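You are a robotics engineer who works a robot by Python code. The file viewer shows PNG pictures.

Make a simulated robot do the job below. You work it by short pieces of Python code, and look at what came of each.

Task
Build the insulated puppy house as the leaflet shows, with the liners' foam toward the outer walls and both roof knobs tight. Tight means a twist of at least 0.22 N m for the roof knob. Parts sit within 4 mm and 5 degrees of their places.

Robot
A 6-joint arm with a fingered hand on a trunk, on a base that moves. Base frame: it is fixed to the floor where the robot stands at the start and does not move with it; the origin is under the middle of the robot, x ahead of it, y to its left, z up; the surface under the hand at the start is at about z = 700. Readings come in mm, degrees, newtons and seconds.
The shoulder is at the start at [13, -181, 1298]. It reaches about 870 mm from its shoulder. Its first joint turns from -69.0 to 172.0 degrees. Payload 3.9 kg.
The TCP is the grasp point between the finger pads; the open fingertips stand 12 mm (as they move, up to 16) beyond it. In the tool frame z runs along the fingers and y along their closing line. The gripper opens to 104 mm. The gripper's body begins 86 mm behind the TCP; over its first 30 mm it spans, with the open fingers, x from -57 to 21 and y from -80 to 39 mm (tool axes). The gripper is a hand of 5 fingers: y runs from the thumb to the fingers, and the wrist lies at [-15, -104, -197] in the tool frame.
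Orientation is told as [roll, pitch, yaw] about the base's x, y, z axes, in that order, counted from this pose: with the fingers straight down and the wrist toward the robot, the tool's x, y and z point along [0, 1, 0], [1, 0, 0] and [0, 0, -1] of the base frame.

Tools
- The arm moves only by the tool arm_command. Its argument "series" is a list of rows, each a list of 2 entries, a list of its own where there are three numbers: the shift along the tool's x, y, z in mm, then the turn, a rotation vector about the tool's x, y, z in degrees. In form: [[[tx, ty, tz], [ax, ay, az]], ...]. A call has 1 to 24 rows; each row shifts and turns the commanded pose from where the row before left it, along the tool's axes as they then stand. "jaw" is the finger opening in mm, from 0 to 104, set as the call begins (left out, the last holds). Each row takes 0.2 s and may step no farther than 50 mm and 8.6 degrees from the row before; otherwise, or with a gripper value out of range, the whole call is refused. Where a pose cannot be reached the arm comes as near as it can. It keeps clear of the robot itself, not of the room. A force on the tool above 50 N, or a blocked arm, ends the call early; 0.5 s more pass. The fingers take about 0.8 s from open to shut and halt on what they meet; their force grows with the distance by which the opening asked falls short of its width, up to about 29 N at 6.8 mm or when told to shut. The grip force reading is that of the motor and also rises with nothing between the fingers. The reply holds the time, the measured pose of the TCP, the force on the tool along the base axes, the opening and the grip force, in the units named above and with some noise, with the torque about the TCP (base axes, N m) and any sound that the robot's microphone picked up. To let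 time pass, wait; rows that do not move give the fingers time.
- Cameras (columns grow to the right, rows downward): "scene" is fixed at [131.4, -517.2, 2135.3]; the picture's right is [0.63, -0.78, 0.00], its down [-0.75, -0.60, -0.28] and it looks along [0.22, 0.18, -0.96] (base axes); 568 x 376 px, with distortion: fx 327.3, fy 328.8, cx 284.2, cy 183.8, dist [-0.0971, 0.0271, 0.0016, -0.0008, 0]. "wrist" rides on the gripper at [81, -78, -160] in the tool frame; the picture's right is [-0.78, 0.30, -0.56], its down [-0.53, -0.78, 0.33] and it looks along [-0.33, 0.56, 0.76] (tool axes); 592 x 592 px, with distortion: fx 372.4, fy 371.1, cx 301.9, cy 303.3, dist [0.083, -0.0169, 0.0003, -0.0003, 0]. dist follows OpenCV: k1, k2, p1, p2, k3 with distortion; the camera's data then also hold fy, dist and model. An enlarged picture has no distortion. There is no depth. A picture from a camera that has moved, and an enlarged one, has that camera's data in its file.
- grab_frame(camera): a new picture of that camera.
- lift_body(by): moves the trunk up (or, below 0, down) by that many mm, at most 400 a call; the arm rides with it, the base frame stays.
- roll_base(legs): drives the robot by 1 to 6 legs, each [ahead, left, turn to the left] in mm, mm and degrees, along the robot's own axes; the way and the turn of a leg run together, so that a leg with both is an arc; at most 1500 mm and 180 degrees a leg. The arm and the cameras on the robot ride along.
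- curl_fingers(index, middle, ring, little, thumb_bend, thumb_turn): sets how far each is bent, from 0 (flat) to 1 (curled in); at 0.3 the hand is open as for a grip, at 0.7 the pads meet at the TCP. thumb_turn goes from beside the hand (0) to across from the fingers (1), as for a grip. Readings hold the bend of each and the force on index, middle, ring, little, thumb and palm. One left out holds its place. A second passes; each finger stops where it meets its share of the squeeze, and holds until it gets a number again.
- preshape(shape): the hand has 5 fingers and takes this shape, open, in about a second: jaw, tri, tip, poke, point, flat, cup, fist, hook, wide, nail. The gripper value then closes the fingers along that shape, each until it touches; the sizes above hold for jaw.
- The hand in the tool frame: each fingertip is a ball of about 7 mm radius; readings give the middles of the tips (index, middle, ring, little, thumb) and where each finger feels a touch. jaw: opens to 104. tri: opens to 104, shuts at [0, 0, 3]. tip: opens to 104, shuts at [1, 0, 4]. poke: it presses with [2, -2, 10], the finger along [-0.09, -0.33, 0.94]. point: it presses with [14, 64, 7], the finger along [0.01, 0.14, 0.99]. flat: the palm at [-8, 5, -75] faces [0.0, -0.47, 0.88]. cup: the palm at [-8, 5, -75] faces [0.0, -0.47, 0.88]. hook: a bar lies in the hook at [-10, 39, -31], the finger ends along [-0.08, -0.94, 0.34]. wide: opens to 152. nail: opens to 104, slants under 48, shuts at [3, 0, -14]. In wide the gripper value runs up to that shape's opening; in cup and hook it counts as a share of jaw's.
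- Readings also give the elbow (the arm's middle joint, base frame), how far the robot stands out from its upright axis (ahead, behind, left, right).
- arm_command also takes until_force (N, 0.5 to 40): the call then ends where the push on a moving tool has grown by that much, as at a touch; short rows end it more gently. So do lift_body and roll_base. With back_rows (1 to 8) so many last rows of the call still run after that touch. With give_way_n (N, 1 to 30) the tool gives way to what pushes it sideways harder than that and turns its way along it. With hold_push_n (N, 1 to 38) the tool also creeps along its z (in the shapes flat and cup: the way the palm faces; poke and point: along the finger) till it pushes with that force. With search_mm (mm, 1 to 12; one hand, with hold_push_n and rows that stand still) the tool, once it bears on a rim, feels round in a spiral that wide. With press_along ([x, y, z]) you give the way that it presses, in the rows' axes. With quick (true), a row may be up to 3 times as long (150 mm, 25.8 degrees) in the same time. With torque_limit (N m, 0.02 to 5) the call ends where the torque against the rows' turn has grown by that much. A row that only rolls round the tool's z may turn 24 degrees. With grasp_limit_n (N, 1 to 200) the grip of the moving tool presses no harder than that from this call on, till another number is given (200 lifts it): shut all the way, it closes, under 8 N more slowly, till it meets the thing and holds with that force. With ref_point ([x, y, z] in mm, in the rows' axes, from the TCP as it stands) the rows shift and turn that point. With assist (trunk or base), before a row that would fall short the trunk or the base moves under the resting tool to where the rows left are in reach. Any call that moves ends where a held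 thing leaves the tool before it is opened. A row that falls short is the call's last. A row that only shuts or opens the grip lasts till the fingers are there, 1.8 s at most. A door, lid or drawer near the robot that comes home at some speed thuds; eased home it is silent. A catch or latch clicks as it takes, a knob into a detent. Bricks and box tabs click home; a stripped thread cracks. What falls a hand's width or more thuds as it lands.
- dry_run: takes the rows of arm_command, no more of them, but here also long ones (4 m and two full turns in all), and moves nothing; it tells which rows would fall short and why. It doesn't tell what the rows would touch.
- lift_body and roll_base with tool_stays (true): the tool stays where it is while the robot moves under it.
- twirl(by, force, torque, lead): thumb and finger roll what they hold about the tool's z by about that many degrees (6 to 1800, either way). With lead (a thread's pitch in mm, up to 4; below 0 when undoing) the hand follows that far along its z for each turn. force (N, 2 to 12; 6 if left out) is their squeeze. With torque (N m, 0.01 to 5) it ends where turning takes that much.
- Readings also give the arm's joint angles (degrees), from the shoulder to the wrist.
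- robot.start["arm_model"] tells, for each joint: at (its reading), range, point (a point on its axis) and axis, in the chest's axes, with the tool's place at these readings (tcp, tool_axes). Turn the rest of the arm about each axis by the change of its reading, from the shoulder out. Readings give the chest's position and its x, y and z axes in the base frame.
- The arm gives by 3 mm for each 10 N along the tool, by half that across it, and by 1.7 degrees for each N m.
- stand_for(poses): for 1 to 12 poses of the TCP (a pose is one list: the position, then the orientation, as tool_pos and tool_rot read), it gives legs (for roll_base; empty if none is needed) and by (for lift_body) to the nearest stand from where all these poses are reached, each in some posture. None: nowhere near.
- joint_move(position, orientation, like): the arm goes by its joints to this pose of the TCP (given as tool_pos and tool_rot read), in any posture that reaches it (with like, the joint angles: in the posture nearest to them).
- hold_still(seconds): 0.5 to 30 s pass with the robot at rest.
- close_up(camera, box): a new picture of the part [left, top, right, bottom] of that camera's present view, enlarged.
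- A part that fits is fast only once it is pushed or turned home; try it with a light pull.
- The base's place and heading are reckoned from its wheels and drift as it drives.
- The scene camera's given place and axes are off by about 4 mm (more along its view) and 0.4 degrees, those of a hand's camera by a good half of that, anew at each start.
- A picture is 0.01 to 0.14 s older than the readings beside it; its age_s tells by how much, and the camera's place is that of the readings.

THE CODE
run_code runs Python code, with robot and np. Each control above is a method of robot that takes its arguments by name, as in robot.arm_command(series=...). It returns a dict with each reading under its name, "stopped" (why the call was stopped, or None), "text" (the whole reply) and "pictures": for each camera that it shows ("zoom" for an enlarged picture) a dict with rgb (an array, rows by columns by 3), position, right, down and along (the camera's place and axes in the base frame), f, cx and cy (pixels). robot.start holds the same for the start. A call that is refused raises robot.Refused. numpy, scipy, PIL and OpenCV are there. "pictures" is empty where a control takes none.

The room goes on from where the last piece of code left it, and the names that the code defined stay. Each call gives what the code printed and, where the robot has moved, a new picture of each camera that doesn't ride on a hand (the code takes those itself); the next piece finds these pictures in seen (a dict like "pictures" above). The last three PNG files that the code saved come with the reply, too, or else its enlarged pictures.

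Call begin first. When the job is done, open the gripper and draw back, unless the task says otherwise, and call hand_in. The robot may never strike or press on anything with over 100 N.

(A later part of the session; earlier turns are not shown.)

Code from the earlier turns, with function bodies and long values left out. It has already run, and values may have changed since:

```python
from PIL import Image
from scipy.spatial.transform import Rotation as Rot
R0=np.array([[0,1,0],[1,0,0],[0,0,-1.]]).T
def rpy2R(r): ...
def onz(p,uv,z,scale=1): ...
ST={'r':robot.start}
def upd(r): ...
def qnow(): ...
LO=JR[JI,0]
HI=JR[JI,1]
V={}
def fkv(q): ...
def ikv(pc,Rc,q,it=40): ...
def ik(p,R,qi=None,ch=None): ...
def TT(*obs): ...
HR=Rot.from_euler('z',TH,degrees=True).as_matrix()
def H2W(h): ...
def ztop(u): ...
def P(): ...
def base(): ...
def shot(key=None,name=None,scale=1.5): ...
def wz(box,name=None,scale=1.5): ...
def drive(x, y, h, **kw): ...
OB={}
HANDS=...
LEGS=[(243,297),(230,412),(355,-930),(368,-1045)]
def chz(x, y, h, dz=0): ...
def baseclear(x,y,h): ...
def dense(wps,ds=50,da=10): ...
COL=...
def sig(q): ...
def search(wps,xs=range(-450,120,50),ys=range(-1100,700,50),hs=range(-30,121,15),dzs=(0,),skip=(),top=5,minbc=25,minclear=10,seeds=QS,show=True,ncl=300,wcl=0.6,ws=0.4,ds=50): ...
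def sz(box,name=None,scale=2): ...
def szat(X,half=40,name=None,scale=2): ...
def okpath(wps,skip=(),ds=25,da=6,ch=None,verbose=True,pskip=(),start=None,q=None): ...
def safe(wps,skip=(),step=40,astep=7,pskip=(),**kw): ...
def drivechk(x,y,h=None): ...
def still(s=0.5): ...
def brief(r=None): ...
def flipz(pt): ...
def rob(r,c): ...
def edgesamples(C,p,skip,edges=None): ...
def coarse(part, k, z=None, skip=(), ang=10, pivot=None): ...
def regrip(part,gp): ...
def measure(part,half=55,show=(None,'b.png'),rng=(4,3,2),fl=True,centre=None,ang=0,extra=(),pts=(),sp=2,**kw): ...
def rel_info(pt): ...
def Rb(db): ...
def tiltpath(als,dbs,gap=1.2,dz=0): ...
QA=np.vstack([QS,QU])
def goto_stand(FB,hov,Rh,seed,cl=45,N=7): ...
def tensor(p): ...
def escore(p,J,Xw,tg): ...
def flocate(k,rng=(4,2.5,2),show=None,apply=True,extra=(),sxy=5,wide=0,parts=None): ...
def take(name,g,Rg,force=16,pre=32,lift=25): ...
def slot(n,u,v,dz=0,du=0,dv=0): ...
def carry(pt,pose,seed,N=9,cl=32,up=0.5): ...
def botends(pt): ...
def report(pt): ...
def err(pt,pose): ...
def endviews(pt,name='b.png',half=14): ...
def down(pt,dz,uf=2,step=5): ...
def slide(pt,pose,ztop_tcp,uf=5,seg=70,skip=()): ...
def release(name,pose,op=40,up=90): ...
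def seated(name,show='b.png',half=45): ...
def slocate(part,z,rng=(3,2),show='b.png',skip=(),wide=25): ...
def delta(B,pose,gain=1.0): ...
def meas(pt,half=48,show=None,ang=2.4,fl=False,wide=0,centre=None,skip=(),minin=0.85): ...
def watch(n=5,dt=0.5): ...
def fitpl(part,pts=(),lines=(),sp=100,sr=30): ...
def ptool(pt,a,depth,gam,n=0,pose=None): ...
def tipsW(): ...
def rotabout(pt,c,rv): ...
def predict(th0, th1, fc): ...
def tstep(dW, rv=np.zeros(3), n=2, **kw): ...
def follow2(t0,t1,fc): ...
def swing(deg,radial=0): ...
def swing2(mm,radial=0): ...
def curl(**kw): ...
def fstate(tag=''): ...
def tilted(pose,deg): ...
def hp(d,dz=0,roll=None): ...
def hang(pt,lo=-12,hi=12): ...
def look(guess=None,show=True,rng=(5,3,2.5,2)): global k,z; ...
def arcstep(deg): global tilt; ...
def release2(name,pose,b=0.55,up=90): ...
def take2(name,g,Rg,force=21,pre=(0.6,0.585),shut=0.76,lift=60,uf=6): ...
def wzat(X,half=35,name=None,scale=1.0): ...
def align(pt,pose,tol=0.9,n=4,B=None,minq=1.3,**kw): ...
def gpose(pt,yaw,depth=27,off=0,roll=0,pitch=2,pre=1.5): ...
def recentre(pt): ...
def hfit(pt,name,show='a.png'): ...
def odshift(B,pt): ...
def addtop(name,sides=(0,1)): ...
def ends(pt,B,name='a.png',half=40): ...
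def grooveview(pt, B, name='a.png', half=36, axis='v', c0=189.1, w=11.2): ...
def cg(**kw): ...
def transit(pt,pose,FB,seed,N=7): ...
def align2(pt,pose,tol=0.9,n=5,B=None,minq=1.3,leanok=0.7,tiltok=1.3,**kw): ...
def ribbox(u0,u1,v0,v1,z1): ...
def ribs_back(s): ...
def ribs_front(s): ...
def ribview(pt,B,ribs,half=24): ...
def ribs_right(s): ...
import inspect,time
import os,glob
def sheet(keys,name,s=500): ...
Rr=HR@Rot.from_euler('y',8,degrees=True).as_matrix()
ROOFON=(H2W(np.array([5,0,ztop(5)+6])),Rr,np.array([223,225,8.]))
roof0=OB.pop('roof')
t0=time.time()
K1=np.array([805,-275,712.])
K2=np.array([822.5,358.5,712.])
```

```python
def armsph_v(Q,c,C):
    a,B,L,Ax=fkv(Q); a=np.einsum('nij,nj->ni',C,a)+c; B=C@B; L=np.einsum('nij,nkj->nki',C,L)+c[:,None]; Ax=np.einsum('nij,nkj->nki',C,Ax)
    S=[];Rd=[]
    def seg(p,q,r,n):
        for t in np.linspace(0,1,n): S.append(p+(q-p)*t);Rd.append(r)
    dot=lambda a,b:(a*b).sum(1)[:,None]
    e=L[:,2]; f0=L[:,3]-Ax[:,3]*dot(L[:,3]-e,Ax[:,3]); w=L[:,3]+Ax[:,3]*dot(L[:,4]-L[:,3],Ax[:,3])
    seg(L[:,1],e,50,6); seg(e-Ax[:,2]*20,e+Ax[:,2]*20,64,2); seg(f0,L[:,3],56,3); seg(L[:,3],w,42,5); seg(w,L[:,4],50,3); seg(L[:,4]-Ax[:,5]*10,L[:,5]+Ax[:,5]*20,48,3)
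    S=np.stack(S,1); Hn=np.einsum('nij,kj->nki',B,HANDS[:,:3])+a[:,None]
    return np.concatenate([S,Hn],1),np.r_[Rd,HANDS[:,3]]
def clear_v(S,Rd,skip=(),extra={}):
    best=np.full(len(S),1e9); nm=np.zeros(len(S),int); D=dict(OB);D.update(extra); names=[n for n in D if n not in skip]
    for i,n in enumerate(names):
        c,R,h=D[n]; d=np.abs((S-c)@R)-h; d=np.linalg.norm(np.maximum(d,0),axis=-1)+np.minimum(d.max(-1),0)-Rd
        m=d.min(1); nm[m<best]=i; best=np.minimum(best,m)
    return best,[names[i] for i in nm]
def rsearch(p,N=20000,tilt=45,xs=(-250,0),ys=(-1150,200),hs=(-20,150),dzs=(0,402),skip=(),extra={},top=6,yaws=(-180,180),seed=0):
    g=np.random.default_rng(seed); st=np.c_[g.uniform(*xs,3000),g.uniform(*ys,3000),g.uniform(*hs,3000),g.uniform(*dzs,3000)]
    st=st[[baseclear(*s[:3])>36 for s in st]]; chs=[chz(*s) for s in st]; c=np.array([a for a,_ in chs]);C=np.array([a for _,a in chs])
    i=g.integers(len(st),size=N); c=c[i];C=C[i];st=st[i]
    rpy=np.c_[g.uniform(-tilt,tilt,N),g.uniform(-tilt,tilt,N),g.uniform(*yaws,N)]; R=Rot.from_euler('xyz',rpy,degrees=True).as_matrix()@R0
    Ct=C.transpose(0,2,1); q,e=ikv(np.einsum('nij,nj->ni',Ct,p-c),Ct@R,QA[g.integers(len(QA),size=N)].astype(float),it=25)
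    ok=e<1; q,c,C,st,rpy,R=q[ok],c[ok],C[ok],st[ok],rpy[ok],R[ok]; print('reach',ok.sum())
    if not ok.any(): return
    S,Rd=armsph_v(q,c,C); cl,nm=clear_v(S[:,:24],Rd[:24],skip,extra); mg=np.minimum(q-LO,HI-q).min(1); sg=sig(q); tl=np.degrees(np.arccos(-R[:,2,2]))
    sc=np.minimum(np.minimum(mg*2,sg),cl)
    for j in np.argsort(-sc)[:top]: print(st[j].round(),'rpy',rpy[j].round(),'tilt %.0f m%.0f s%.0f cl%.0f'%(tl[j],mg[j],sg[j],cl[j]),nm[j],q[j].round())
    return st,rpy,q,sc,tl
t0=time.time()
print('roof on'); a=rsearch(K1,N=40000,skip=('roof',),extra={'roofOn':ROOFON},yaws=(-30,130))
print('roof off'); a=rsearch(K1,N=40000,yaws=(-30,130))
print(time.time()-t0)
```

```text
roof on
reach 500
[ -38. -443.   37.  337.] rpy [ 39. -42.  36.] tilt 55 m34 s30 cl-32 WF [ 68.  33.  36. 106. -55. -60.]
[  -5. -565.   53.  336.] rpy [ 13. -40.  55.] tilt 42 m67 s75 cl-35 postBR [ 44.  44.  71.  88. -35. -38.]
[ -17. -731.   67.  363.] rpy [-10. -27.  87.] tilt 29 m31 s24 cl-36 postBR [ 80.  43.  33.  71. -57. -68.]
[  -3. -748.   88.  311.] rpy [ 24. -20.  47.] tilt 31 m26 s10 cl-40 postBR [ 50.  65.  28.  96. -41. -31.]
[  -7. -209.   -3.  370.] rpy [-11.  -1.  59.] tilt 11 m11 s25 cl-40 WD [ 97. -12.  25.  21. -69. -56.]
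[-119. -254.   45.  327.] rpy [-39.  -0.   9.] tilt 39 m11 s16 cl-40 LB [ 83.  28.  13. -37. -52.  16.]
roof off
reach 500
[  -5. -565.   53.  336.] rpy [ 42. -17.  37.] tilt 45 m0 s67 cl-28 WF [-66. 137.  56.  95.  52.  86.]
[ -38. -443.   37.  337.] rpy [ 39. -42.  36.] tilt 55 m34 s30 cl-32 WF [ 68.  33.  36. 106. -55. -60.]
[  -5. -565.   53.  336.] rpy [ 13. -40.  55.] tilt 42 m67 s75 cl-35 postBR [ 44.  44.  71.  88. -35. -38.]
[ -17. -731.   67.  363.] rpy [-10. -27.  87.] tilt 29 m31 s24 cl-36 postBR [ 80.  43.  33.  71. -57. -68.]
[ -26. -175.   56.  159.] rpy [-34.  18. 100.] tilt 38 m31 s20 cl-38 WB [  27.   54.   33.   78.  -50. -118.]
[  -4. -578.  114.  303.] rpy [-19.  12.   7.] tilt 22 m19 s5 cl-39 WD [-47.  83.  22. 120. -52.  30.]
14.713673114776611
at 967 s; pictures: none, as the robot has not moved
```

```python
am=robot.start['arm_model']; print(am)
print('COL',COL.round()); print('LEGS',LEGS)
a,B,L,Ax=fkv(np.array([qnow()])); print(L[0].round(),a.round())
print('upper',np.linalg.norm(L[0,2]-L[0,1]),'fore',np.linalg.norm(L[0,4]-L[0,2]),'hand',np.linalg.norm(a[0]-L[0,4]))
print(ST['r']['stands out'], ST['r'].keys())
```

```text
{'at': [-10.2, 26.84, 0.0, 134.75, 17.77, -84.07, 18.56], 'range': [[-66.0, 170.0], [-23.0, 147.0], [0.0, 0.0], [2.0, 144.0], [-164.0, 164.0], [-115.0, 115.0], [-172.0, 172.0]], 'point': [[40.3, -107.9, 1.4], [40.3, -177.6, 1.6], [24.6, -222.7, -85.5], [17.3, -327.9, -293.9], [113.2, -306.6, -268.6], [295.9, -299.2, -155.1], [329.4, -299.4, -198.8]], 'axis': [[0.0, -1.0, 0.0028], [-0.9841, 0.0005, 0.1774], [0.0, 0.0, 0.0], [0.0801, -0.891, 0.4469], [0.8104, 0.3193, 0.4913], [0.2534, -0.947, 0.1974], [0.6092, -0.0022, -0.793]], 'slides': [False, False, False, False, False, False, False], 'tcp': [402.1, -284.8, -351.5], 'tool_axes':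 [[-0.001, 1.0, -0.0036], [1.0, 0.0011, 0.0092], [0.0092, -0.0036, -1.0]]}
COL [[ 155.   85.]
 [ 155.  -85.]
 [ 148.  122.]
 [ 148. -122.]
 [ 118.  150.]
 [ 118. -150.]
 [  50.  172.]
 [  50. -172.]
 [-200.  165.]
 [-200. -165.]
 [-280.  100.]
 [-280. -100.]]
LEGS [(243, 297), (230, 412), (355, -930), (368, -1045), (137, 1302)]
[[  40. -108.    1.]
 [  40. -178.    2.]
 [ 341. -243. -124.]
 [ 439. -259. -104.]
 [ 625. -339.  -30.]
 [ 652. -320.  -73.]] [[ 705. -266. -225.]]
upper 332.3241489870996 fore 313.7634098139036 hand 223.74983796883674
[741.0, 313.0, 289.0, 393.0] dict_keys(['stopped', 'text', 'time_s', 'tool_pos', 'tool_rot', 'wrist_force', 'mean force', 'moment', 'opening', 'grasp_force', 'shape', 'bend', 'finger forces', 'fingertips', 'joint angles', 'elbow', 'trunk travel left (down, up)', 'robot x, y, heading', 'stands out', 'chest position', 'chest axes', 'stops so far', 'pictures'])
at 967 s; pictures: none, as the robot has not moved
```

```python
print(ST['r']['trunk travel left (down, up)'])
t0=time.time()
print('K1 roof on'); a=rsearch(K1,N=60000,tilt=55,xs=(-40,90),ys=(-900,-400),hs=(20,130),skip=('roof',),extra={'roofOn':ROOFON},yaws=(20,130))
print('K1 roof off'); a=rsearch(K1,N=60000,tilt=55,xs=(-40,90),ys=(-900,-400),hs=(20,130),yaws=(20,130))
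print('K2 roof on'); a=rsearch(K2,N=60000,tilt=55,xs=(-150,60),ys=(-300,700),hs=(-20,130),skip=('roof',),extra={'roofOn':ROOFON},yaws=(-90,90))
print(time.time()-t0)
```

```text
[-452.0, 5.0]
K1 roof on
reach 3313
[ -10. -611.   77.  358.] rpy [-37. -40. 118.] tilt 52 m10 s27 cl14 postBR [  35.   73.   32.  154.  -66. -122.]
[  32. -675.   70.  336.] rpy [-28. -45.  98.] tilt 51 m23 s58 cl14 table [  29.   62.   66.  141.  -27. -101.]
[   3. -703.   82.  388.] rpy [-16. -38.  98.] tilt 41 m7 s28 cl19 postBR [ 25.  82.  46. 157. -46. -95.]
[  -0. -622.   63.  322.] rpy [  6. -45.  73.] tilt 45 m44 s50 cl12 postBR [ 50.  51.  46. 118. -48. -76.]
[  41. -647.   77.  356.] rpy [  2. -34.  81.] tilt 34 m48 s12 cl19 table [-18.  87.  66.  33.  35.  57.]
[  23. -618.   45.  357.] rpy [-24. -42. 112.] tilt 47 m25 s11 cl16 postBR [  83.   27.   27.   93.  -72. -103.]
K1 roof off
reach 3313
[ -10. -611.   77.  358.] rpy [-37. -40. 118.] tilt 52 m10 s27 cl14 postBR [  35.   73.   32.  154.  -66. -122.]
[   3. -703.   82.  388.] rpy [-16. -38.  98.] tilt 41 m7 s28 cl19 postBR [ 25.  82.  46. 157. -46. -95.]
[  -0. -622.   63.  322.] rpy [  6. -45.  73.] tilt 45 m44 s50 cl12 postBR [ 50.  51.  46. 118. -48. -76.]
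[  41. -647.   77.  356.] rpy [  2. -34.  81.] tilt 34 m48 s12 cl16 roof [-18.  87.  66.  33.  35.  57.]
[  23. -618.   45.  357.] rpy [-24. -42. 112.] tilt 47 m25 s11 cl16 postBR [  83.   27.   27.   93.  -72. -103.]
[  28. -609.   80.  290.] rpy [-14. -24.  88.] tilt 27 m51 s20 cl8 postBR [ -5.  71.  53. -13.  31.  69.]
K2 roof on
reach 525
[-33.  36.  49. 341.] rpy [-43.   5.  75.] tilt 43 m35 s75 cl40 green [ 75.  12.  46.  -3. -53. -49.]
[ -8.  -0.  94. 252.] rpy [-40.   1.  65.] tilt 40 m56 s40 cl42 green [ -5.  68.  58.  23. -33.  22.]
[-65.  89.  85. 272.] rpy [ 15. -17. -10.] tilt 22 m52 s45 cl38 green [  5.  65.  54.  13. -43. 100.]
[-43.  32.  88. 255.] rpy [ 45.  30. -59.] tilt 52 m20 s44 cl38 leaflet [ 15.  61.  50.  32. -51. 152.]
[-43.  32.  88. 255.] rpy [ 39.  31. -69.] tilt 48 m25 s35 cl34 green [ 29.  58.  41.  29. -59. 147.]
[-52.  44.  88. 283.] rpy [ 27. -18. -11.] tilt 32 m39 s33 cl34 leaflet [-12.  71.  58.   5. -34. 133.]
45.2698917388916
at 967 s; pictures: none, as the robot has not moved
```

```python
def rsearch2(wps,N=6000,xs=(-700,60),ys=(-1200,200),hs=(-30,130),dzs=(0,402),skip=(),extra={},top=5,seed=0,ds=60,minbc=38,ncl=24,seeds=None,wcl=0.6):
    g=np.random.default_rng(seed); st=np.c_[g.uniform(*xs,N),g.uniform(*ys,N),g.uniform(*hs,N),g.uniform(*dzs,N)]
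    D=dense(wps,ds); chs=[chz(*s) for s in st]; c=np.array([a for a,_ in chs]);C=np.array([a for _,a in chs])
    sh=c+C@np.array([40,-178,2.]); ok=np.ones(N,bool)
    for p,R in D: w=p+R@np.array([-15,-104,-197.]); d=np.linalg.norm(sh-w,axis=1); ok&=(d<650)&(d>200)
    ok[ok]=[baseclear(*s[:3])>minbc for s in st[ok]]; st,c,C=st[ok],c[ok],C[ok]
    if not len(st): print('  no stand in reach'); return []
    seeds=QA if seeds is None else np.atleast_2d(seeds)
    idx=np.repeat(np.arange(len(st)),3); q=seeds[g.integers(len(seeds),size=len(idx))].astype(float); mg=np.full(len(q),999.); sg=mg.copy(); cl=mg.copy(); q0=None; nm=np.array(['']*len(q),dtype=object)
    for k,(p,R) in enumerate(D):
        Ct=C[idx].transpose(0,2,1); q2,e=ikv(np.einsum('nij,nj->ni',Ct,p-c[idx]),Ct@R,q,it=25 if k==0 else 10)
        ok=(e<1)&((np.abs(q2-q).max(1)<35)|(k==0)); q=q2[ok];idx=idx[ok];q0=q if k==0 else q0[ok]; nm=nm[ok];cl=cl[ok]
        if not len(q): print('  none past',k,len(D),p); return []
        mg=np.minimum(mg[ok],np.minimum(q-LO,HI-q).min(1)); sg=np.minimum(sg[ok],sig(q))
        S,Rd=armsph_v(q,c[idx],C[idx]); c2,n2=clear_v(S[:,:ncl],Rd[:ncl],skip,extra); w=c2<cl; nm[w]=np.array(n2,dtype=object)[w]; cl=np.minimum(cl,c2)
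    sc=np.minimum(np.minimum(mg,0.4*sg),wcl*cl); out=[];seen_=set()
    for j in np.argsort(-sc):
        if idx[j] in seen_: continue
        seen_.add(idx[j]); out.append((sc[j],st[idx[j]],q0[j],q[j])); print('  %.0f'%sc[j],st[idx[j]].round(),'m%.0f s%.0f cl%.0f'%(mg[j],sg[j],cl[j]),nm[j],q0[j].round(),q[j].round())
        if len(out)>=top: break
    return out
def liftpath(d0,d1,xe=400,y0=-773,n=7,yaw=5,thmax=90):
    w=[]
    for th in np.linspace(0,thmax,n):
        xb=670+(xe-670)*np.clip(th/70,0,1); t=np.radians(th); x=xb-423*np.cos(t)
        w.append((np.array([x,y0+(x-248)*0.087,719+(423-19)*np.sin(t)]),rpy2R([0,-90+th+d0+(d1-d0)*th/90,yaw])))
    return w
t0=time.time()
for d0 in (10,20,30,45):
    print('d0',d0,[w[0][0].round() for w in [(x,) for x in liftpath(d0,0)]]); r=rsearch2(liftpath(d0,0),top=3,skip=('roof',))
print(time.time()-t0)
```

```text
d0 10 [array([ 247., -773.,  719.]), array([ 204., -777.,  824.]), array([ 188., -778.,  921.]), array([ 197., -777., 1005.]), array([ 227., -775., 1069.]), array([ 291., -769., 1109.]), array([ 400., -760., 1123.])]
  none past 10 13 [ 290.5 -769.3 1109.2]
d0 20 [array([ 247., -773.,  719.]), array([ 204., -777.,  824.]), array([ 188., -778.,  921.]), array([ 197., -777., 1005.]), array([ 227., -775., 1069.]), array([ 291., -769., 1109.]), array([ 400., -760., 1123.])]
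  6 [-369. -920.   49.  132.] m6 s60 cl126 table [  16.    8.   29. -134.  -71.  157.] [ 70.  22.  64.  -7. -99.  24.]
d0 30 [array([ 247., -773.,  719.]), array([ 204., -777.,  824.]), array([ 188., -778.,  921.]), array([ 197., -777., 1005.]), array([ 227., -775., 1069.]), array([ 291., -769., 1109.]), array([ 400., -760., 1123.])]
  9 [ -421. -1015.    66.   139.] m9 s57 cl129 table [  18.   16.   33. -109.  -62.  145.] [ 81.  35.  39. -10. -86.  27.]
  8 [-327. -885.   46.   76.] m8 s59 cl129 table [  11.    6.   29. -134.  -65.  158.] [  55.   19.   78.   -5. -101.   26.]
  6 [ -364. -1063.    65.   142.] m6 s72 cl129 table [  20.    8.   34. -112.  -66.  140.] [ 76.  27.  51. -13. -95.  31.]
d0 45 [array([ 247., -773.,  719.]), array([ 204., -777.,  824.]), array([ 188., -778.,  921.]), array([ 197., -777., 1005.]), array([ 227., -775., 1069.]), array([ 291., -769., 1109.]), array([ 400., -760., 1123.])]
  14 [-417. -822.   46.   77.] m14 s72 cl131 table [   8.   17.   42. -116.  -38.  149.] [ 65.  28.  56.   1. -87.  19.]
  12 [-355. -784.   33.   42.] m12 s68 cl131 table [   9.    9.   36. -139.  -39.  160.] [ 57.  14.  67.  -3. -90.  18.]
  10 [-322. -887.   44.   35.] m10 s67 cl131 table [   9.    5.   33. -126.  -49.  150.] [ 51.  16.  77.  -7. -96.  27.]
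6.113384008407593
at 967 s; pictures: none, as the robot has not moved
```

```python
PIV=np.array([189.5,0,ztop(189.5)])
def laypath(ths,ds_,r=385):
    # th: elevation of the roof, ds_: hand-to-roof angle
    w=[]
    for th,d in zip(ths,ds_):
        t=np.radians(th); p=PIV+r*np.array([-np.cos(t),0,np.sin(t)])+3.5*np.array([np.sin(t),0,np.cos(t)])
        w.append((H2W(p),rpy2R([0,-90+th+d,3.1])))
    return w
for d0 in (15,25):
    print('A1 d0',d0); r=rsearch2(liftpath(d0,d0/2,n=4,thmax=30),top=4,skip=('roof',),N=8000)
print('A2'); r=rsearch2(liftpath(20,0,n=7)[2:],top=4,skip=('roof',),N=8000)
print('C all')
for d in (15,30): r=rsearch2([(H2W(np.array([200,0,1340.])),rpy2R([0,-15,3.1]))]+laypath([68,50,30,8],[-5,5,d*.7,d]),top=4,skip=('roof',),N=20000,dzs=(0,100),ys=(-1100,400),hs=(-60,130))
print('C1'); r=rsearch2([(H2W(np.array([200,0,1340.])),rpy2R([0,-15,3.1]))]+laypath([68,50,40],[-5,0,5]),top=4,skip=('roof',),N=20000,dzs=(0,100),ys=(-1100,400),hs=(-60,130))
for d in (15,30):
    print('C2',d); r=rsearch2(laypath([45,30,8],[5,d*.7,d]),top=4,skip=('roof',),N=12000,dzs=(0,300),ys=(-1100,400),hs=(-60,130))
```

```text
A1 d0 15
  35 [-597. -924.   42.  381.] m37 s88 cl124 table [  41.   24.   67. -110.  -36.  128.] [ 62.  15. 107. -26. -72.  24.]
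  35 [ -622. -1083.    63.   389.] m41 s86 cl124 table [ 45.  36.  53. -97. -48. 125.] [ 63.  37.  95. -27. -74.  42.]
  33 [ -498. -1098.    60.   386.] m33 s126 cl124 table [ 35.  22.  77. -96. -54. 107.] [ 62.  12. 110. -46. -82.  28.]
  33 [ -426. -1072.    67.   240.] m33 s99 cl124 table [  21.   18.   47. -112.  -69.  136.] [ 20.  15. 111. -57. -75.  56.]
A1 d0 25
  33 [ -622. -1083.    63.   389.] m33 s90 cl127 table [ 44.  36.  61. -77. -44. 107.] [ 69.  36.  92. -21. -82.  36.]
  32 [-597. -924.   42.  381.] m33 s81 cl127 table [ 41.  22.  73. -86. -32. 103.] [ 68.  15. 105. -22. -82.  21.]
  32 [-188.  -68.  -29.  400.] m39 s81 cl127 table [ 56.  37.  45. -42.  62.  76.] [ 78.  54.  58. -82.  76. 127.]
  32 [-514. -948.   58.  230.] m32 s92 cl127 table [  18.   25.   50. -106.  -51.  139.] [ 16.  33. 112. -29. -75.  58.]
A2
  29 [-430. -833.   49.    6.] m29 s76 cl305 table [-11.  17.  85. -80. -43. 107.] [ 58.  31.  50.   3. -77.  23.]
  22 [-112. -198.  -20.   12.] m22 s64 cl276 postFR [  2.  39.  52. -32.  53.  60.] [  68.   28.   32. -142.   77.  131.]
  21 [-378. -957.   52.    2.] m21 s88 cl305 table [ -2.   1.  79. -93. -46. 102.] [ 58.  20.  52.  -9. -81.  31.]
  19 [-343. -535.    3.   97.] m19 s68 cl292 postFR [ -7.  12. 113.   3. -19.   9.] [ 77.   4.  44.   4. -82.  -4.]
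C all
  14 [-149. -599.   73.    5.] m14 s48 cl62 postFR [ 86.  34.  31. -27. -75.  34.] [  -3.   -7.   87. -113.  -72.  101.]
  12 [   6. -803.   91.   35.] m12 s51 cl59 studR [ 90.  31.  29. -41. -85.  48.] [  26.  -11.   54. -113.  -97.   99.]
  12 [-106. -670.   80.   40.] m12 s46 cl49 studR [ 92.  34.  29. -34. -79.  37.] [   5.   -9.   85. -113.  -79.   94.]
  11 [ -37. -742.   87.   15.] m11 s70 cl54 studR [ 82.  34.  41. -33. -87.  42.] [  15.  -11.   66. -115.  -90.   99.]
  12 [-149. -599.   73.    5.] m12 s48 cl62 postFR [ 86.  34.  31. -27. -75.  34.] [ -3. -11.  96. -98. -69.  86.]
  11 [-154. -603.   76.   27.] m11 s38 cl50 postFR [ 92.  36.  25. -30. -73.  33.] [ -2.  -8. 100. -94. -71.  81.]
  10 [-106. -670.   80.   40.] m10 s46 cl49 studR [ 92.  34.  29. -34. -79.  37.] [  6. -13.  93. -99. -77.  81.]
  10 [ -42. -771.   87.   26.] m10 s27 cl67 studR [ 95.  31.  17. -42. -77.  49.] [  21.  -13.   70. -101.  -88.   89.]
C1
  15 [-149. -599.   73.    5.] m15 s48 cl58 postFR [ 86.  34.  31. -27. -75.  34.] [ 23.   2. 113. -68. -83.  42.]
  13 [-154. -603.   76.   27.] m13 s38 cl44 postFR [ 92.  36.  25. -30. -73.  33.] [ 26.   8. 114. -65. -88.  39.]
  13 [   6. -803.   91.   35.] m13 s51 cl54 studR [ 90.  31.  29. -41. -85.  48.] [ 42.  -4.  84. -86. -93.  55.]
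  13 [-106. -670.   80.   40.] m13 s46 cl44 studR [ 92.  34.  29. -34. -79.  37.] [ 32.   1. 106. -74. -88.  41.]
C2 15
  44 [-417. -459.   58.   61.] m44 s127 cl108 WD [ 46.  34.  84. -21. -71.  39.] [  5.  26.  83. -84. -54. 104.]
  43 [-407. -518.   61.   86.] m43 s129 cl108 WD [ 54.  29.  79. -28. -72.  37.] [ 11.  22.  83. -84. -56.  97.]
  41 [-478. -407.   59.   31.] m53 s104 cl108 WD [ 41.  45.  75. -13. -60.  44.] [  3.  35.  71. -83. -52. 119.]
  41 [-400. -581.   73.   28.] m41 s111 cl108 WD [ 39.  43.  79. -25. -74.  52.] [  7.  27.  71. -83. -66. 108.]
C2 30
  42 [-471. -432.   52.  142.] m42 s111 cl111 WD [ 70.  29.  67. -21. -65.  26.] [ 20.  28.  95. -45. -55.  64.]
  41 [-480. -458.   57.   45.] m51 s103 cl111 WD [ 54.  33.  64. -24. -57.  40.] [ 14.  28.  76. -60. -48.  87.]
  41 [-478. -407.   59.   31.] m50 s103 cl111 WD [ 41.  45.  75. -13. -60.  44.] [  2.  37.  82. -55. -51.  95.]
  40 [-417. -639.   72.   97.] m40 s101 cl111 WD [ 64.  32.  60. -37. -67.  44.] [ 24.  24.  77. -62. -64.  78.]
at 967 s; pictures: none, as the robot has not moved
```

```python
safe([(P()+[0,0,30],None)])
assert drivechk(-450,-900,50)>20
drive(-450,-900,50)
q=szat(np.array([535,-775,720]),half=70,name='a.png',scale=2)
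k=shot('rf0','b.png',1.5)
```

```text
check: margin 24 err 0 sig 82 dq 1 arm 128 LF 33  q [ 65.  12.  55.  31. -91. -35.]
t 967.5 W [ 474.8 -475.  1148.6] H [ -11.1 -189.4 1148.6] rpy [ 0.4 -1.1 99.9] F [-0.2  0.3  0.4] M [0.0, -0.02, 0.0] open 45.4 g 0.1  
drive: arm 126 studR 29 part 1000000000  base 93
t 971.6 W [ 191.5 -551.3 1149.3] H [-298.1 -250.1 1149.3] rpy [-0.1 -1.  84.8] F [0.7 1.3 0.3] M [0.02, 0.02, -0.01] open 45.4 g 0.1  
base [-445.  -901.9   50.5] stands out [741.0, 300.0, 295.0, 391.0]
at 972 s; pictures: scene, a.png, b.png
```

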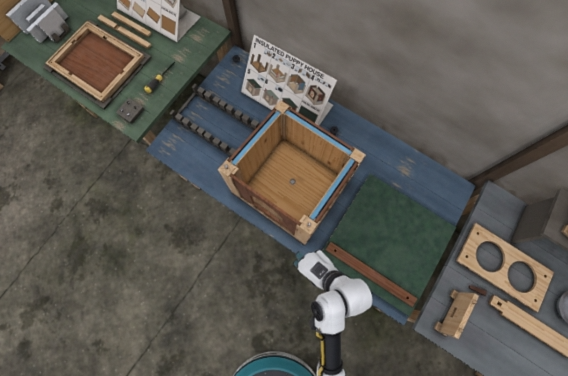

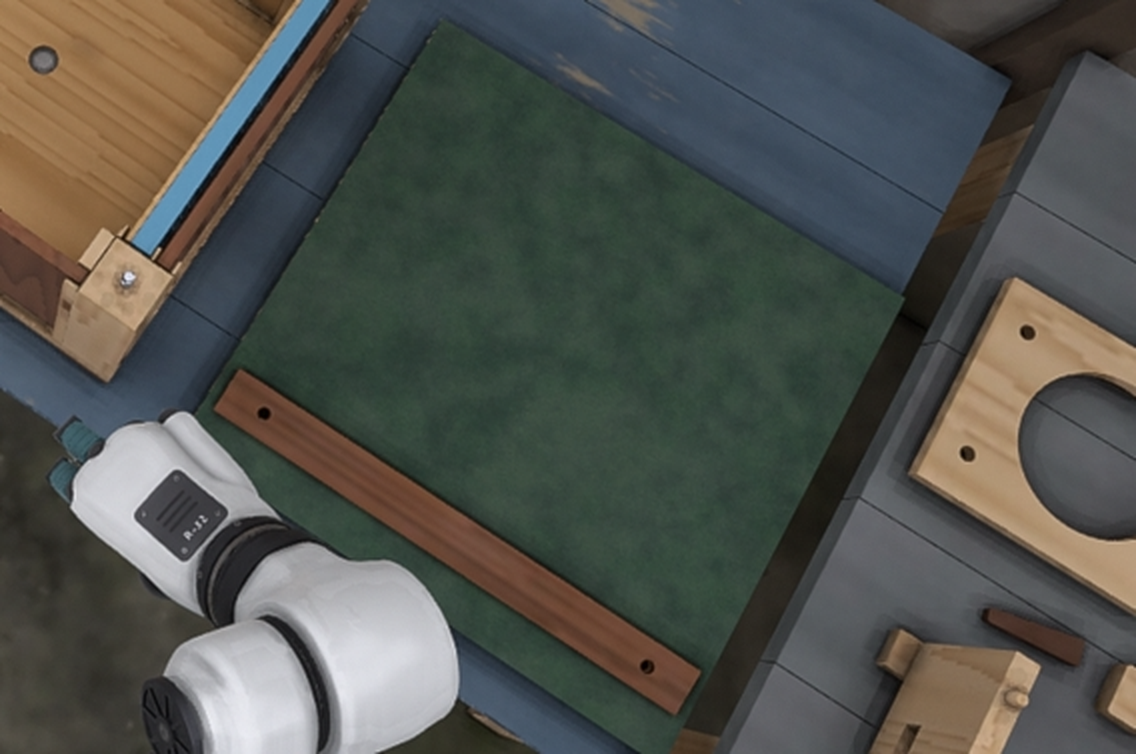

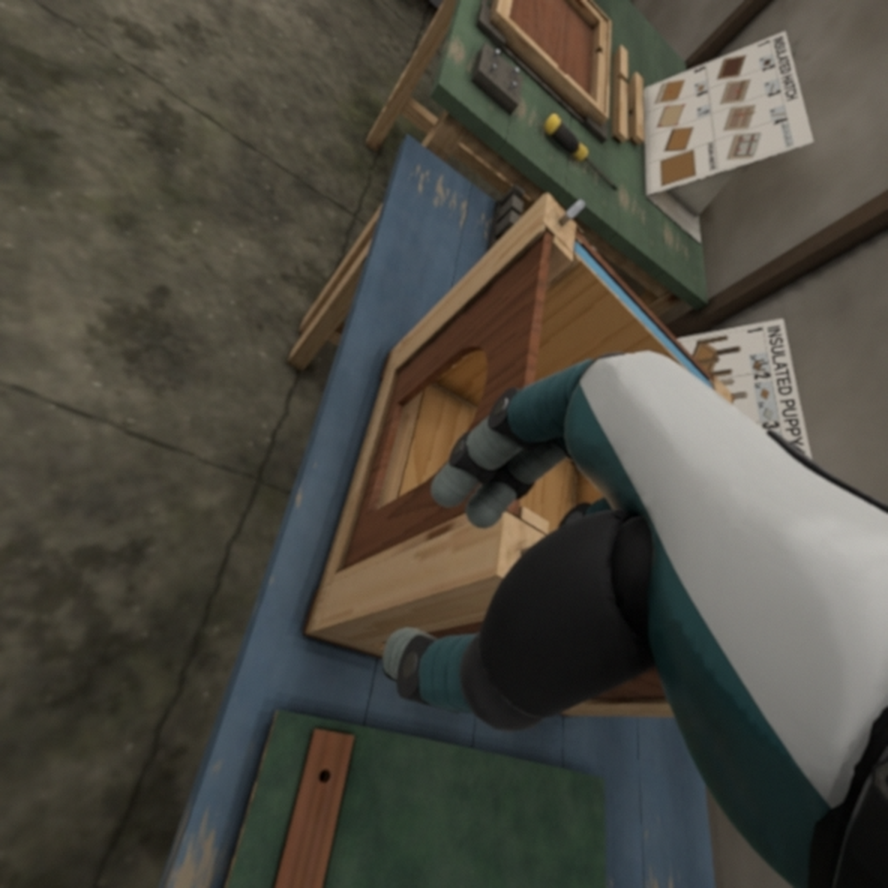

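```python
for n,uv,z in [('BL',(441,21),722),('BR',(904,297),722),('FL',(177,441),722),('bat BL',(240,368),729),('bat FL',(213,410),729),('bat BR',(700,670),729),('bat FR',(675,714),729),('hL',(264,412),729),('hR',(647,666),729)]:
    print(n,onz(q,uv,z,2))
print('studR',onz(q,(128,277),1057,2))
safe([(np.array([200,-700,1100.]),rpy2R([0,-10,45])),(np.array([230,-760,1000.]),rpy2R([0,-10,5]))])
k=shot('rf1','b.png',1.5); flocate(k,show='c.png',wide=12)
```

```text
BL [ 729.  -531.8  722. ]
BR [ 770.4 -974.5  722. ]
FL [ 293.4 -568.6  722. ]
bat BL [ 372.6 -573.4  729. ]
bat FL [ 331.1 -576.4  729. ]
bat BR [ 409.2 -996.8  729. ]
bat FR [ 369.3 -999.   729. ]
hL [ 356.  -610.1  729. ]
hR [ 385.7 -962.6  729. ]
studR [ 318.9 -469.4 1057. ]
  check: margin 24 err 0 sig 86 dq 11 arm 160 studR 34  q [ 21.  18.  90. -14. -76.  43.]
t 975.2 W [ 231.7 -759.1 1000.3] H [-269.3 -459.7 1000.3] rpy [-0.1 -9.7  5. ] F [ 0.2  0.2 -0.2] M [0.01, -0.01, -0.02] open 45.4 g 0.1  
  wide [14.1  5.  -3.   0.   4.6]
  flocate: shift [ 7.7 -3.3] yaw 0.11 dz -0.0 n 37 / 37 res 0.17
at 975 s; pictures: scene, b.png, c.png
```

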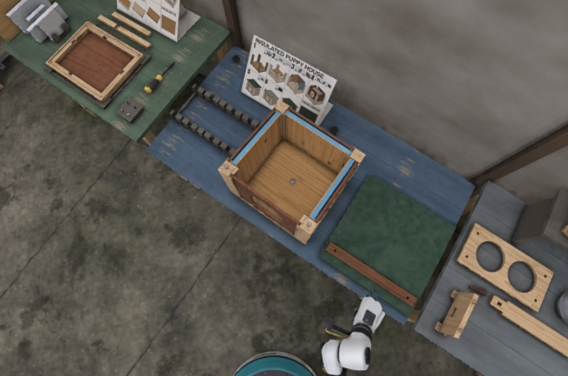

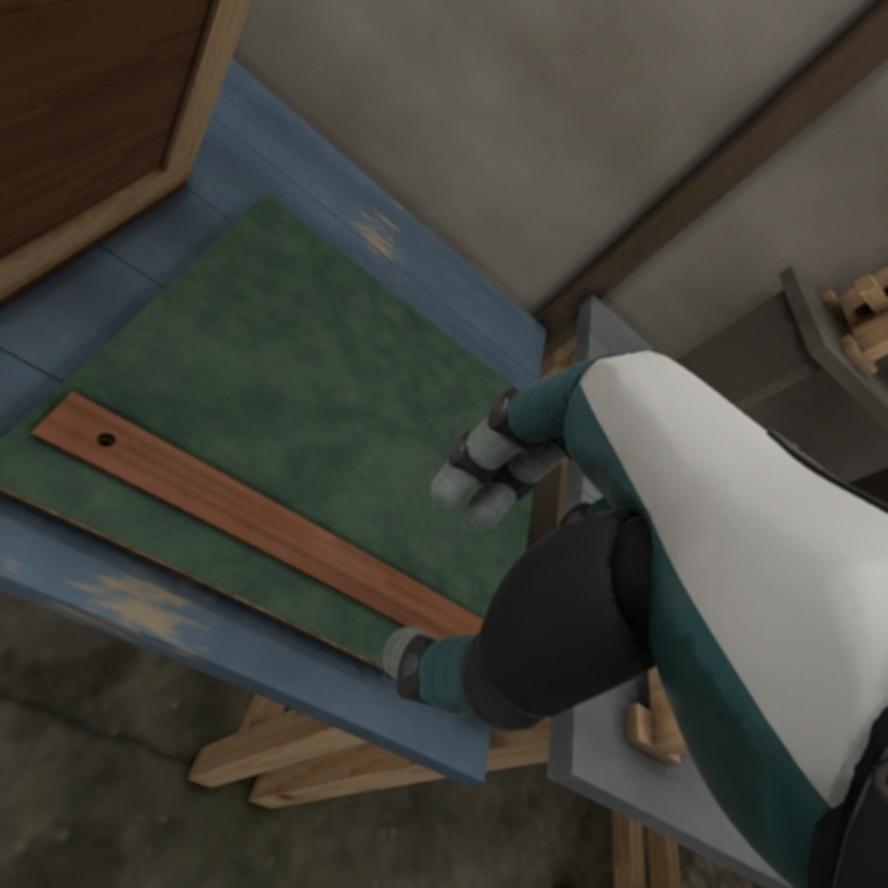

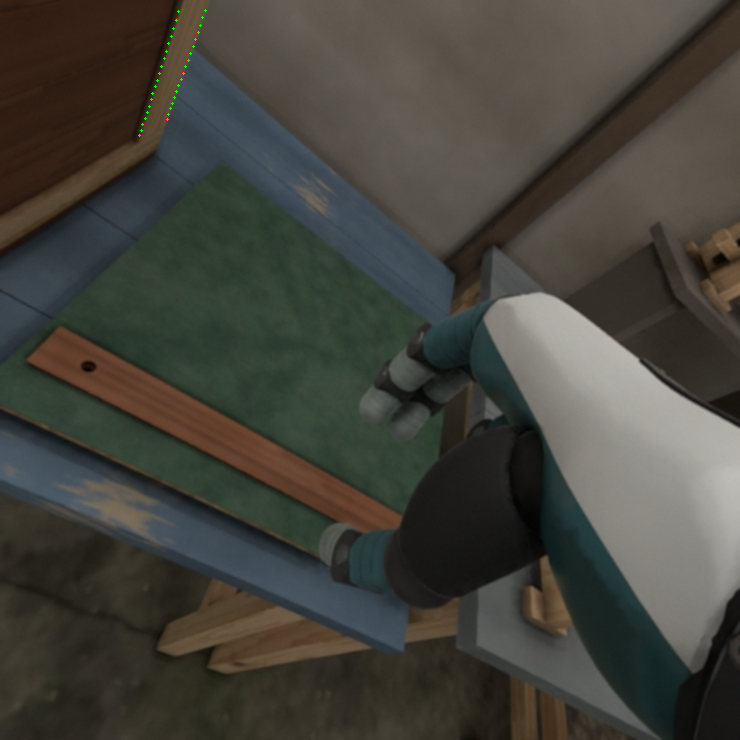

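```python
k=V['rf1']
for n,uv,uq in [('BL',(266,195),(441,21)),('bat BL',(73,391),(240,368)),('bat FL',(32,433),(213,410)),('hL',(106,439),(264,412))]:
    print(n,onz(k,uv,722 if n=='BL' else 729,1.5)); TT((k,uv,1.5),(q,uq,2))
q2=szat(np.array([480,-790,720]),half=75,name='a.png',scale=2)
z=wzat(np.array([335,-600,725]),half=50,name='b.png',scale=1.5) if False else wz([0,240,110,350],'b.png',1.5)
```

```text
BL [ 741.3 -529.3  722. ]
   [ 724.8 -532.6  733. ] [1.0, 1.0]
bat BL [ 384.1 -569.5  729. ]
   [ 370.3 -574.1  749.6] [1.9, 1.9]
bat FL [ 341. -575.  729.]
   [ 330.6 -577.7  745.8] [2.7, 2.7]
hL [ 365.6 -607.7  729. ]
   [ 353.9 -610.2  747.8] [1.6, 1.6]
at 975 s; pictures: a.png, b.png
```

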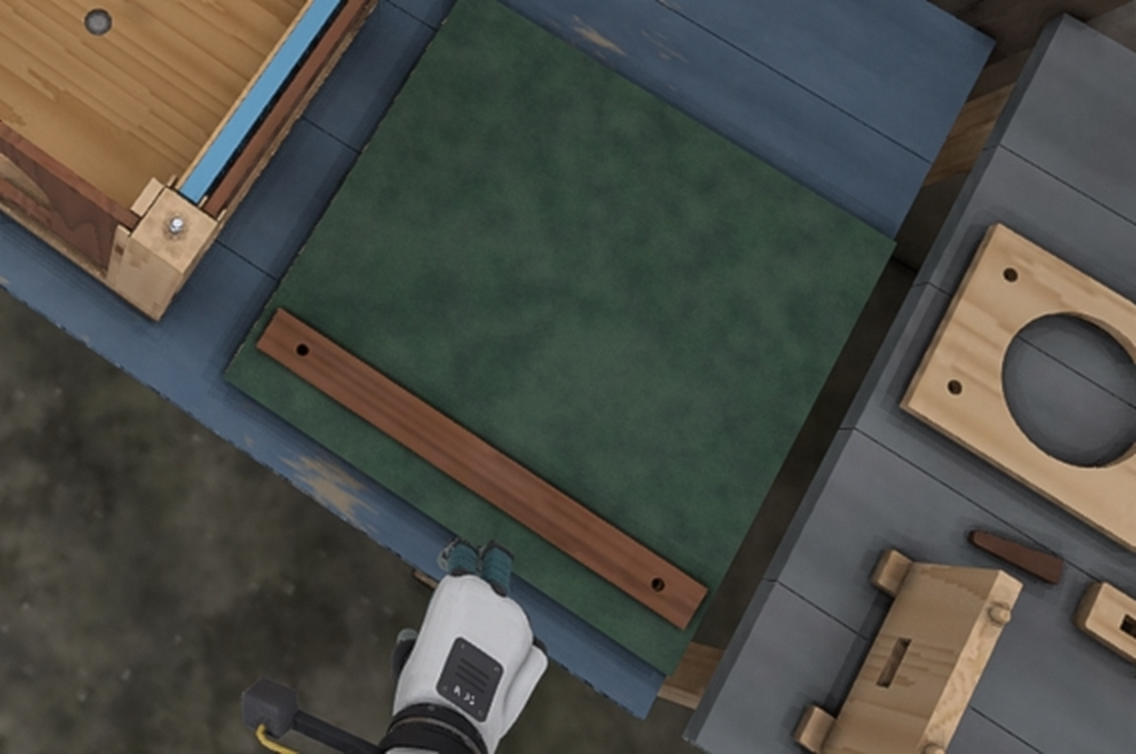

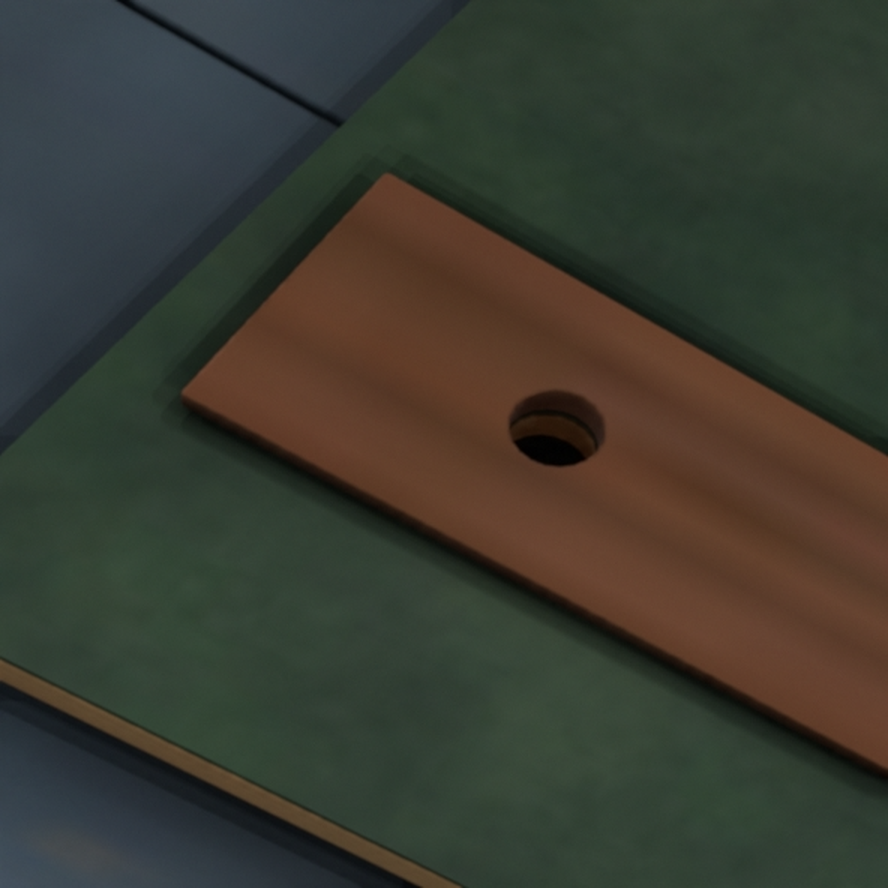

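```python
print('FR',onz(q2,(668,676),722,2),'FL',onz(q2,(224,378),722,2),'bench FR',onz(q2,(646,717),700,2),'bench edge',onz(q2,(190,410),700,2), 'grey',onz(q2,(697,743),805,2),onz(q2,(1066,14),805,2))
b=base(); print(b)
for dz in (150,230,300,380):
    ch=chz(*b,dz)
    for d0 in (20,):
        w=[(np.array([400,-780,800.]),rpy2R([0,-20,5])),(np.array([400,-780,735.]),rpy2R([0,-20,5])),(np.array([300,-789,735.]),rpy2R([0,-20,5])),(np.array([280,-789,800.]),rpy2R([0,-30,5])),(np.array([170,-795,740.]),rpy2R([0,-70,5]))]+[(p+[0,-22,0],R) for p,R in liftpath(d0,d0*2/3,n=4,thmax=30)]
        q0,e=ik(*w[0],qnow(),ch); print(dz,e,q0)
        okpath(w[1:4],('roof',),ch=ch,start=w[0],q=q0); okpath(w[4:6],('roof',),ch=ch,start=w[3],q=ST['q']); okpath(w[6:],('roof',),ch=ch,start=w[5],q=ST['q'])
```

```text
FR [  330.4 -1011.4   722. ] FL [ 292.9 -571.4  722. ] bench FR [  294.3 -1022.    700. ] bench edge [ 253.8 -565.4  700. ] grey [  291.7 -1026.4   805. ] [1005.2 -962.2  805. ]
[-436.9 -906.3   50.7]
150 0.0015393988862230845 [ 38.4  24.3  46.3 -21.5 -37.9  51.9]
  check: margin 17 err 0 sig 19 dq 16 arm 52 table 29  q [ 11.  20.  81. -38. -47.  68.]
  check: margin 11 err 0 sig 59 dq 15 arm 72 table 29  q [  18.   16.   29. -131.  -66.  161.]
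  check: margin 11 err 0 sig 59 dq 15 arm 72 table 29  q [ -1.  16. 112. -49. -58.  62.]
230 7.815700335979133e-05 [ 37.9  29.6  69.8 -10.  -56.   43.7]
  check: margin 44 err 0 sig 97 dq 7 arm 52 table 29  q [ 14.  26. 100. -27. -62.  58.]
  check: margin 33 err 0 sig 119 dq 14 arm 72 table 29  q [   6.   20.   65. -114.  -55.  139.]
  check: margin 17 err 0 sig 97 dq 11 arm 72 table 29  q [  8.  20. 127. -39. -72.  49.]
300 0.00020269329576920586 [ 43.   36.4  85.3  -2.  -70.2  41.1]
  check: margin 29 err 0 sig 101 dq 6 arm 52 table 29  q [ 19.  36. 115. -17. -76.  56.]
  check: margin 28 err 0 sig 101 dq 13 arm 72 table 29  q [  4.  26.  87. -98. -54. 122.]
  check: margin 6 err 0 sig 58 dq 10 arm 72 table 29  q [ 23.  26. 138. -30. -89.  40.]
380 0.00020585503954381737 [ 53.6  44.4  96.4   6.5 -84.1  39.5]
  check: margin 16 err 0 sig 26 dq 5 arm 52 table 29  q [ 26.  56. 128.  -0. -90.  65.]
  check: margin 12 err 0 sig 26 dq 13 arm 72 table 29  q [  4.  35. 108. -79. -59. 105.]
  check: margin 0 err 13 sig 30 dq 10 arm 72 table 29  q [  49.   31.  144.  -22. -110.   28.]
at 975 s; pictures: none, as the robot has not moved
```

```python
safe([(np.array([230,-770,1100.]),rpy2R([0,-10,5]))])
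upd(robot.lift_body(by=-210)); brief(); print(qnow())
safe([(np.array([330,-760,850.]),rpy2R([0,-15,20]))]); still(0.5)
k1=shot('rf2','a.png',1.5)
safe([(np.array([250,-860,880.]),rpy2R([0,-15,20]))]); still(0.5)
k2=shot('rf3','b.png',1.5)
```

```text
check: margin 23 err 0 sig 149 dq 3 arm 252 postFR 27  q [ 27.  21. 100. -11. -92.  38.]
t 976.4 W [ 228.8 -771.7 1099.8] H [-272.9 -472.2 1099.8] rpy [ -0.  -10.3   5.2] F [-0.1  0.6 -1. ] M [-0.02, -0.01, -0.02] open 45.4 g 0.0  
t 979.6 W [ 230.3 -770.6  892.1] H [-271.4 -471.2  892.1] rpy [  0.  -10.1   5.1] F [0.5 0.1 0.9] M [-0.04, -0.01, 0.01] open 45.4 g 0.1  
[ 29.7  24.  108.6  -8.3 -96.2  39.5]
  check: margin 19 err 0 sig 130 dq 6 arm 147 roof 29  q [ 31.  33.  88.   8. -67.  30.]
t 980.7 W [ 329.2 -760.5  848.6] H [-172.1 -466.5  848.6] rpy [  0.2 -14.8  19.8] F [-1.  -0.3 -0.9] M [0.04, -0.03, 0.02] open 45.4 g 0.0  
  check: margin 23 err 87 sig 6 dq 26 arm 145 roof 29  q [  7.  53. 121.  27. -74.  47.]
Traceback (most recent call last):
  File "code243", line 5, in <module>
    safe([(np.array([250,-860,880.]),rpy2R([0,-15,20]))]); still(0.5)
    ~~~~^^^^^^^^^^^^^^^^^^^^^^^^^^^^^^^^^^^^^^^^^^^^^^^^^
  File "code58", line 22, in safe
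    if not okpath(wps,skip,pskip=pskip): raise Exception('path not ok')
                                         ^^^^^^^^^^^^^^^^^^^^^^^^^^^^^^
Exception: path not ok
at 981 s; pictures: scene, a.png
```

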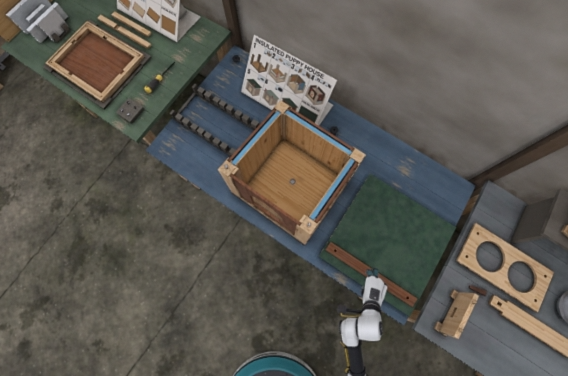

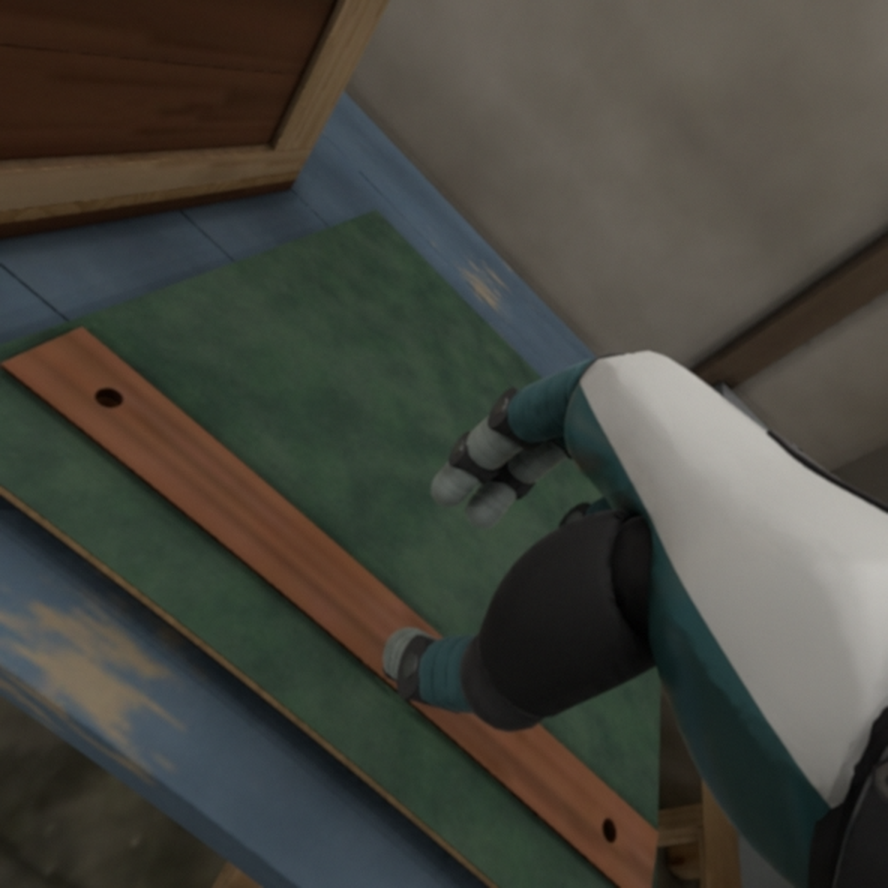

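```python
ST['k']=k1
for z in (722,728,734,740):
    a=onz(k1,(108.5,397),z,1.5);b_=onz(k1,(609,829.5),z,1.5); print(z,a,b_,np.linalg.norm(a-b_))
TT((k1,(108.5,397),1.5),(V['rf1'],(106,439),1.5))
TT((k1,(81,327),1.5),(V['rf1'],(73,391),1.5))
TT((k1,(2,364),1.5),(V['rf1'],(32,433),1.5))
TT((k1,(374,211),1.5),(V['rf1'],(266,195),1.5))
safe([(np.array([330,-640,850.]),rpy2R([0,-15,0]))]); still(0.5)
k2=shot('rf3','b.png',1.5)
```

```text
722 [ 371.1 -602.7  722. ] [ 405.3 -970.1  722. ] 368.98300984444484
728 [ 367.  -605.5  728. ] [ 400.4 -964.5  728. ] 360.5190313433649
734 [ 363.  -608.3  734. ] [ 395.5 -958.8  734. ] 352.05505284228514
740 [ 358.9 -611.   740. ] [ 390.7 -953.1  740. ] 343.59107434120517
   [ 361.7 -609.1  735.8] [0.0, 0.0]
   [ 378.2 -572.1  738. ] [0.4, 0.4]
   [ 339.6 -575.9  732.2] [0.2, 0.2]
   [ 729.6 -531.1  729.1] [1.4, 1.4]
  check: margin 33 err 0 sig 107 dq 8 arm 86 postFR 30  q [ 53.  10.  58. -30. -68.  48.]
t 982.5 W [ 329.4 -639.5  850.5] H [-165.2 -345.7  850.5] rpy [ -0.1 -15.4   0. ] F [-0.6  0.2 -0.7] M [0.0, -0.03, -0.02] open 45.4 g 0.1
at 983 s; pictures: scene, b.png
```

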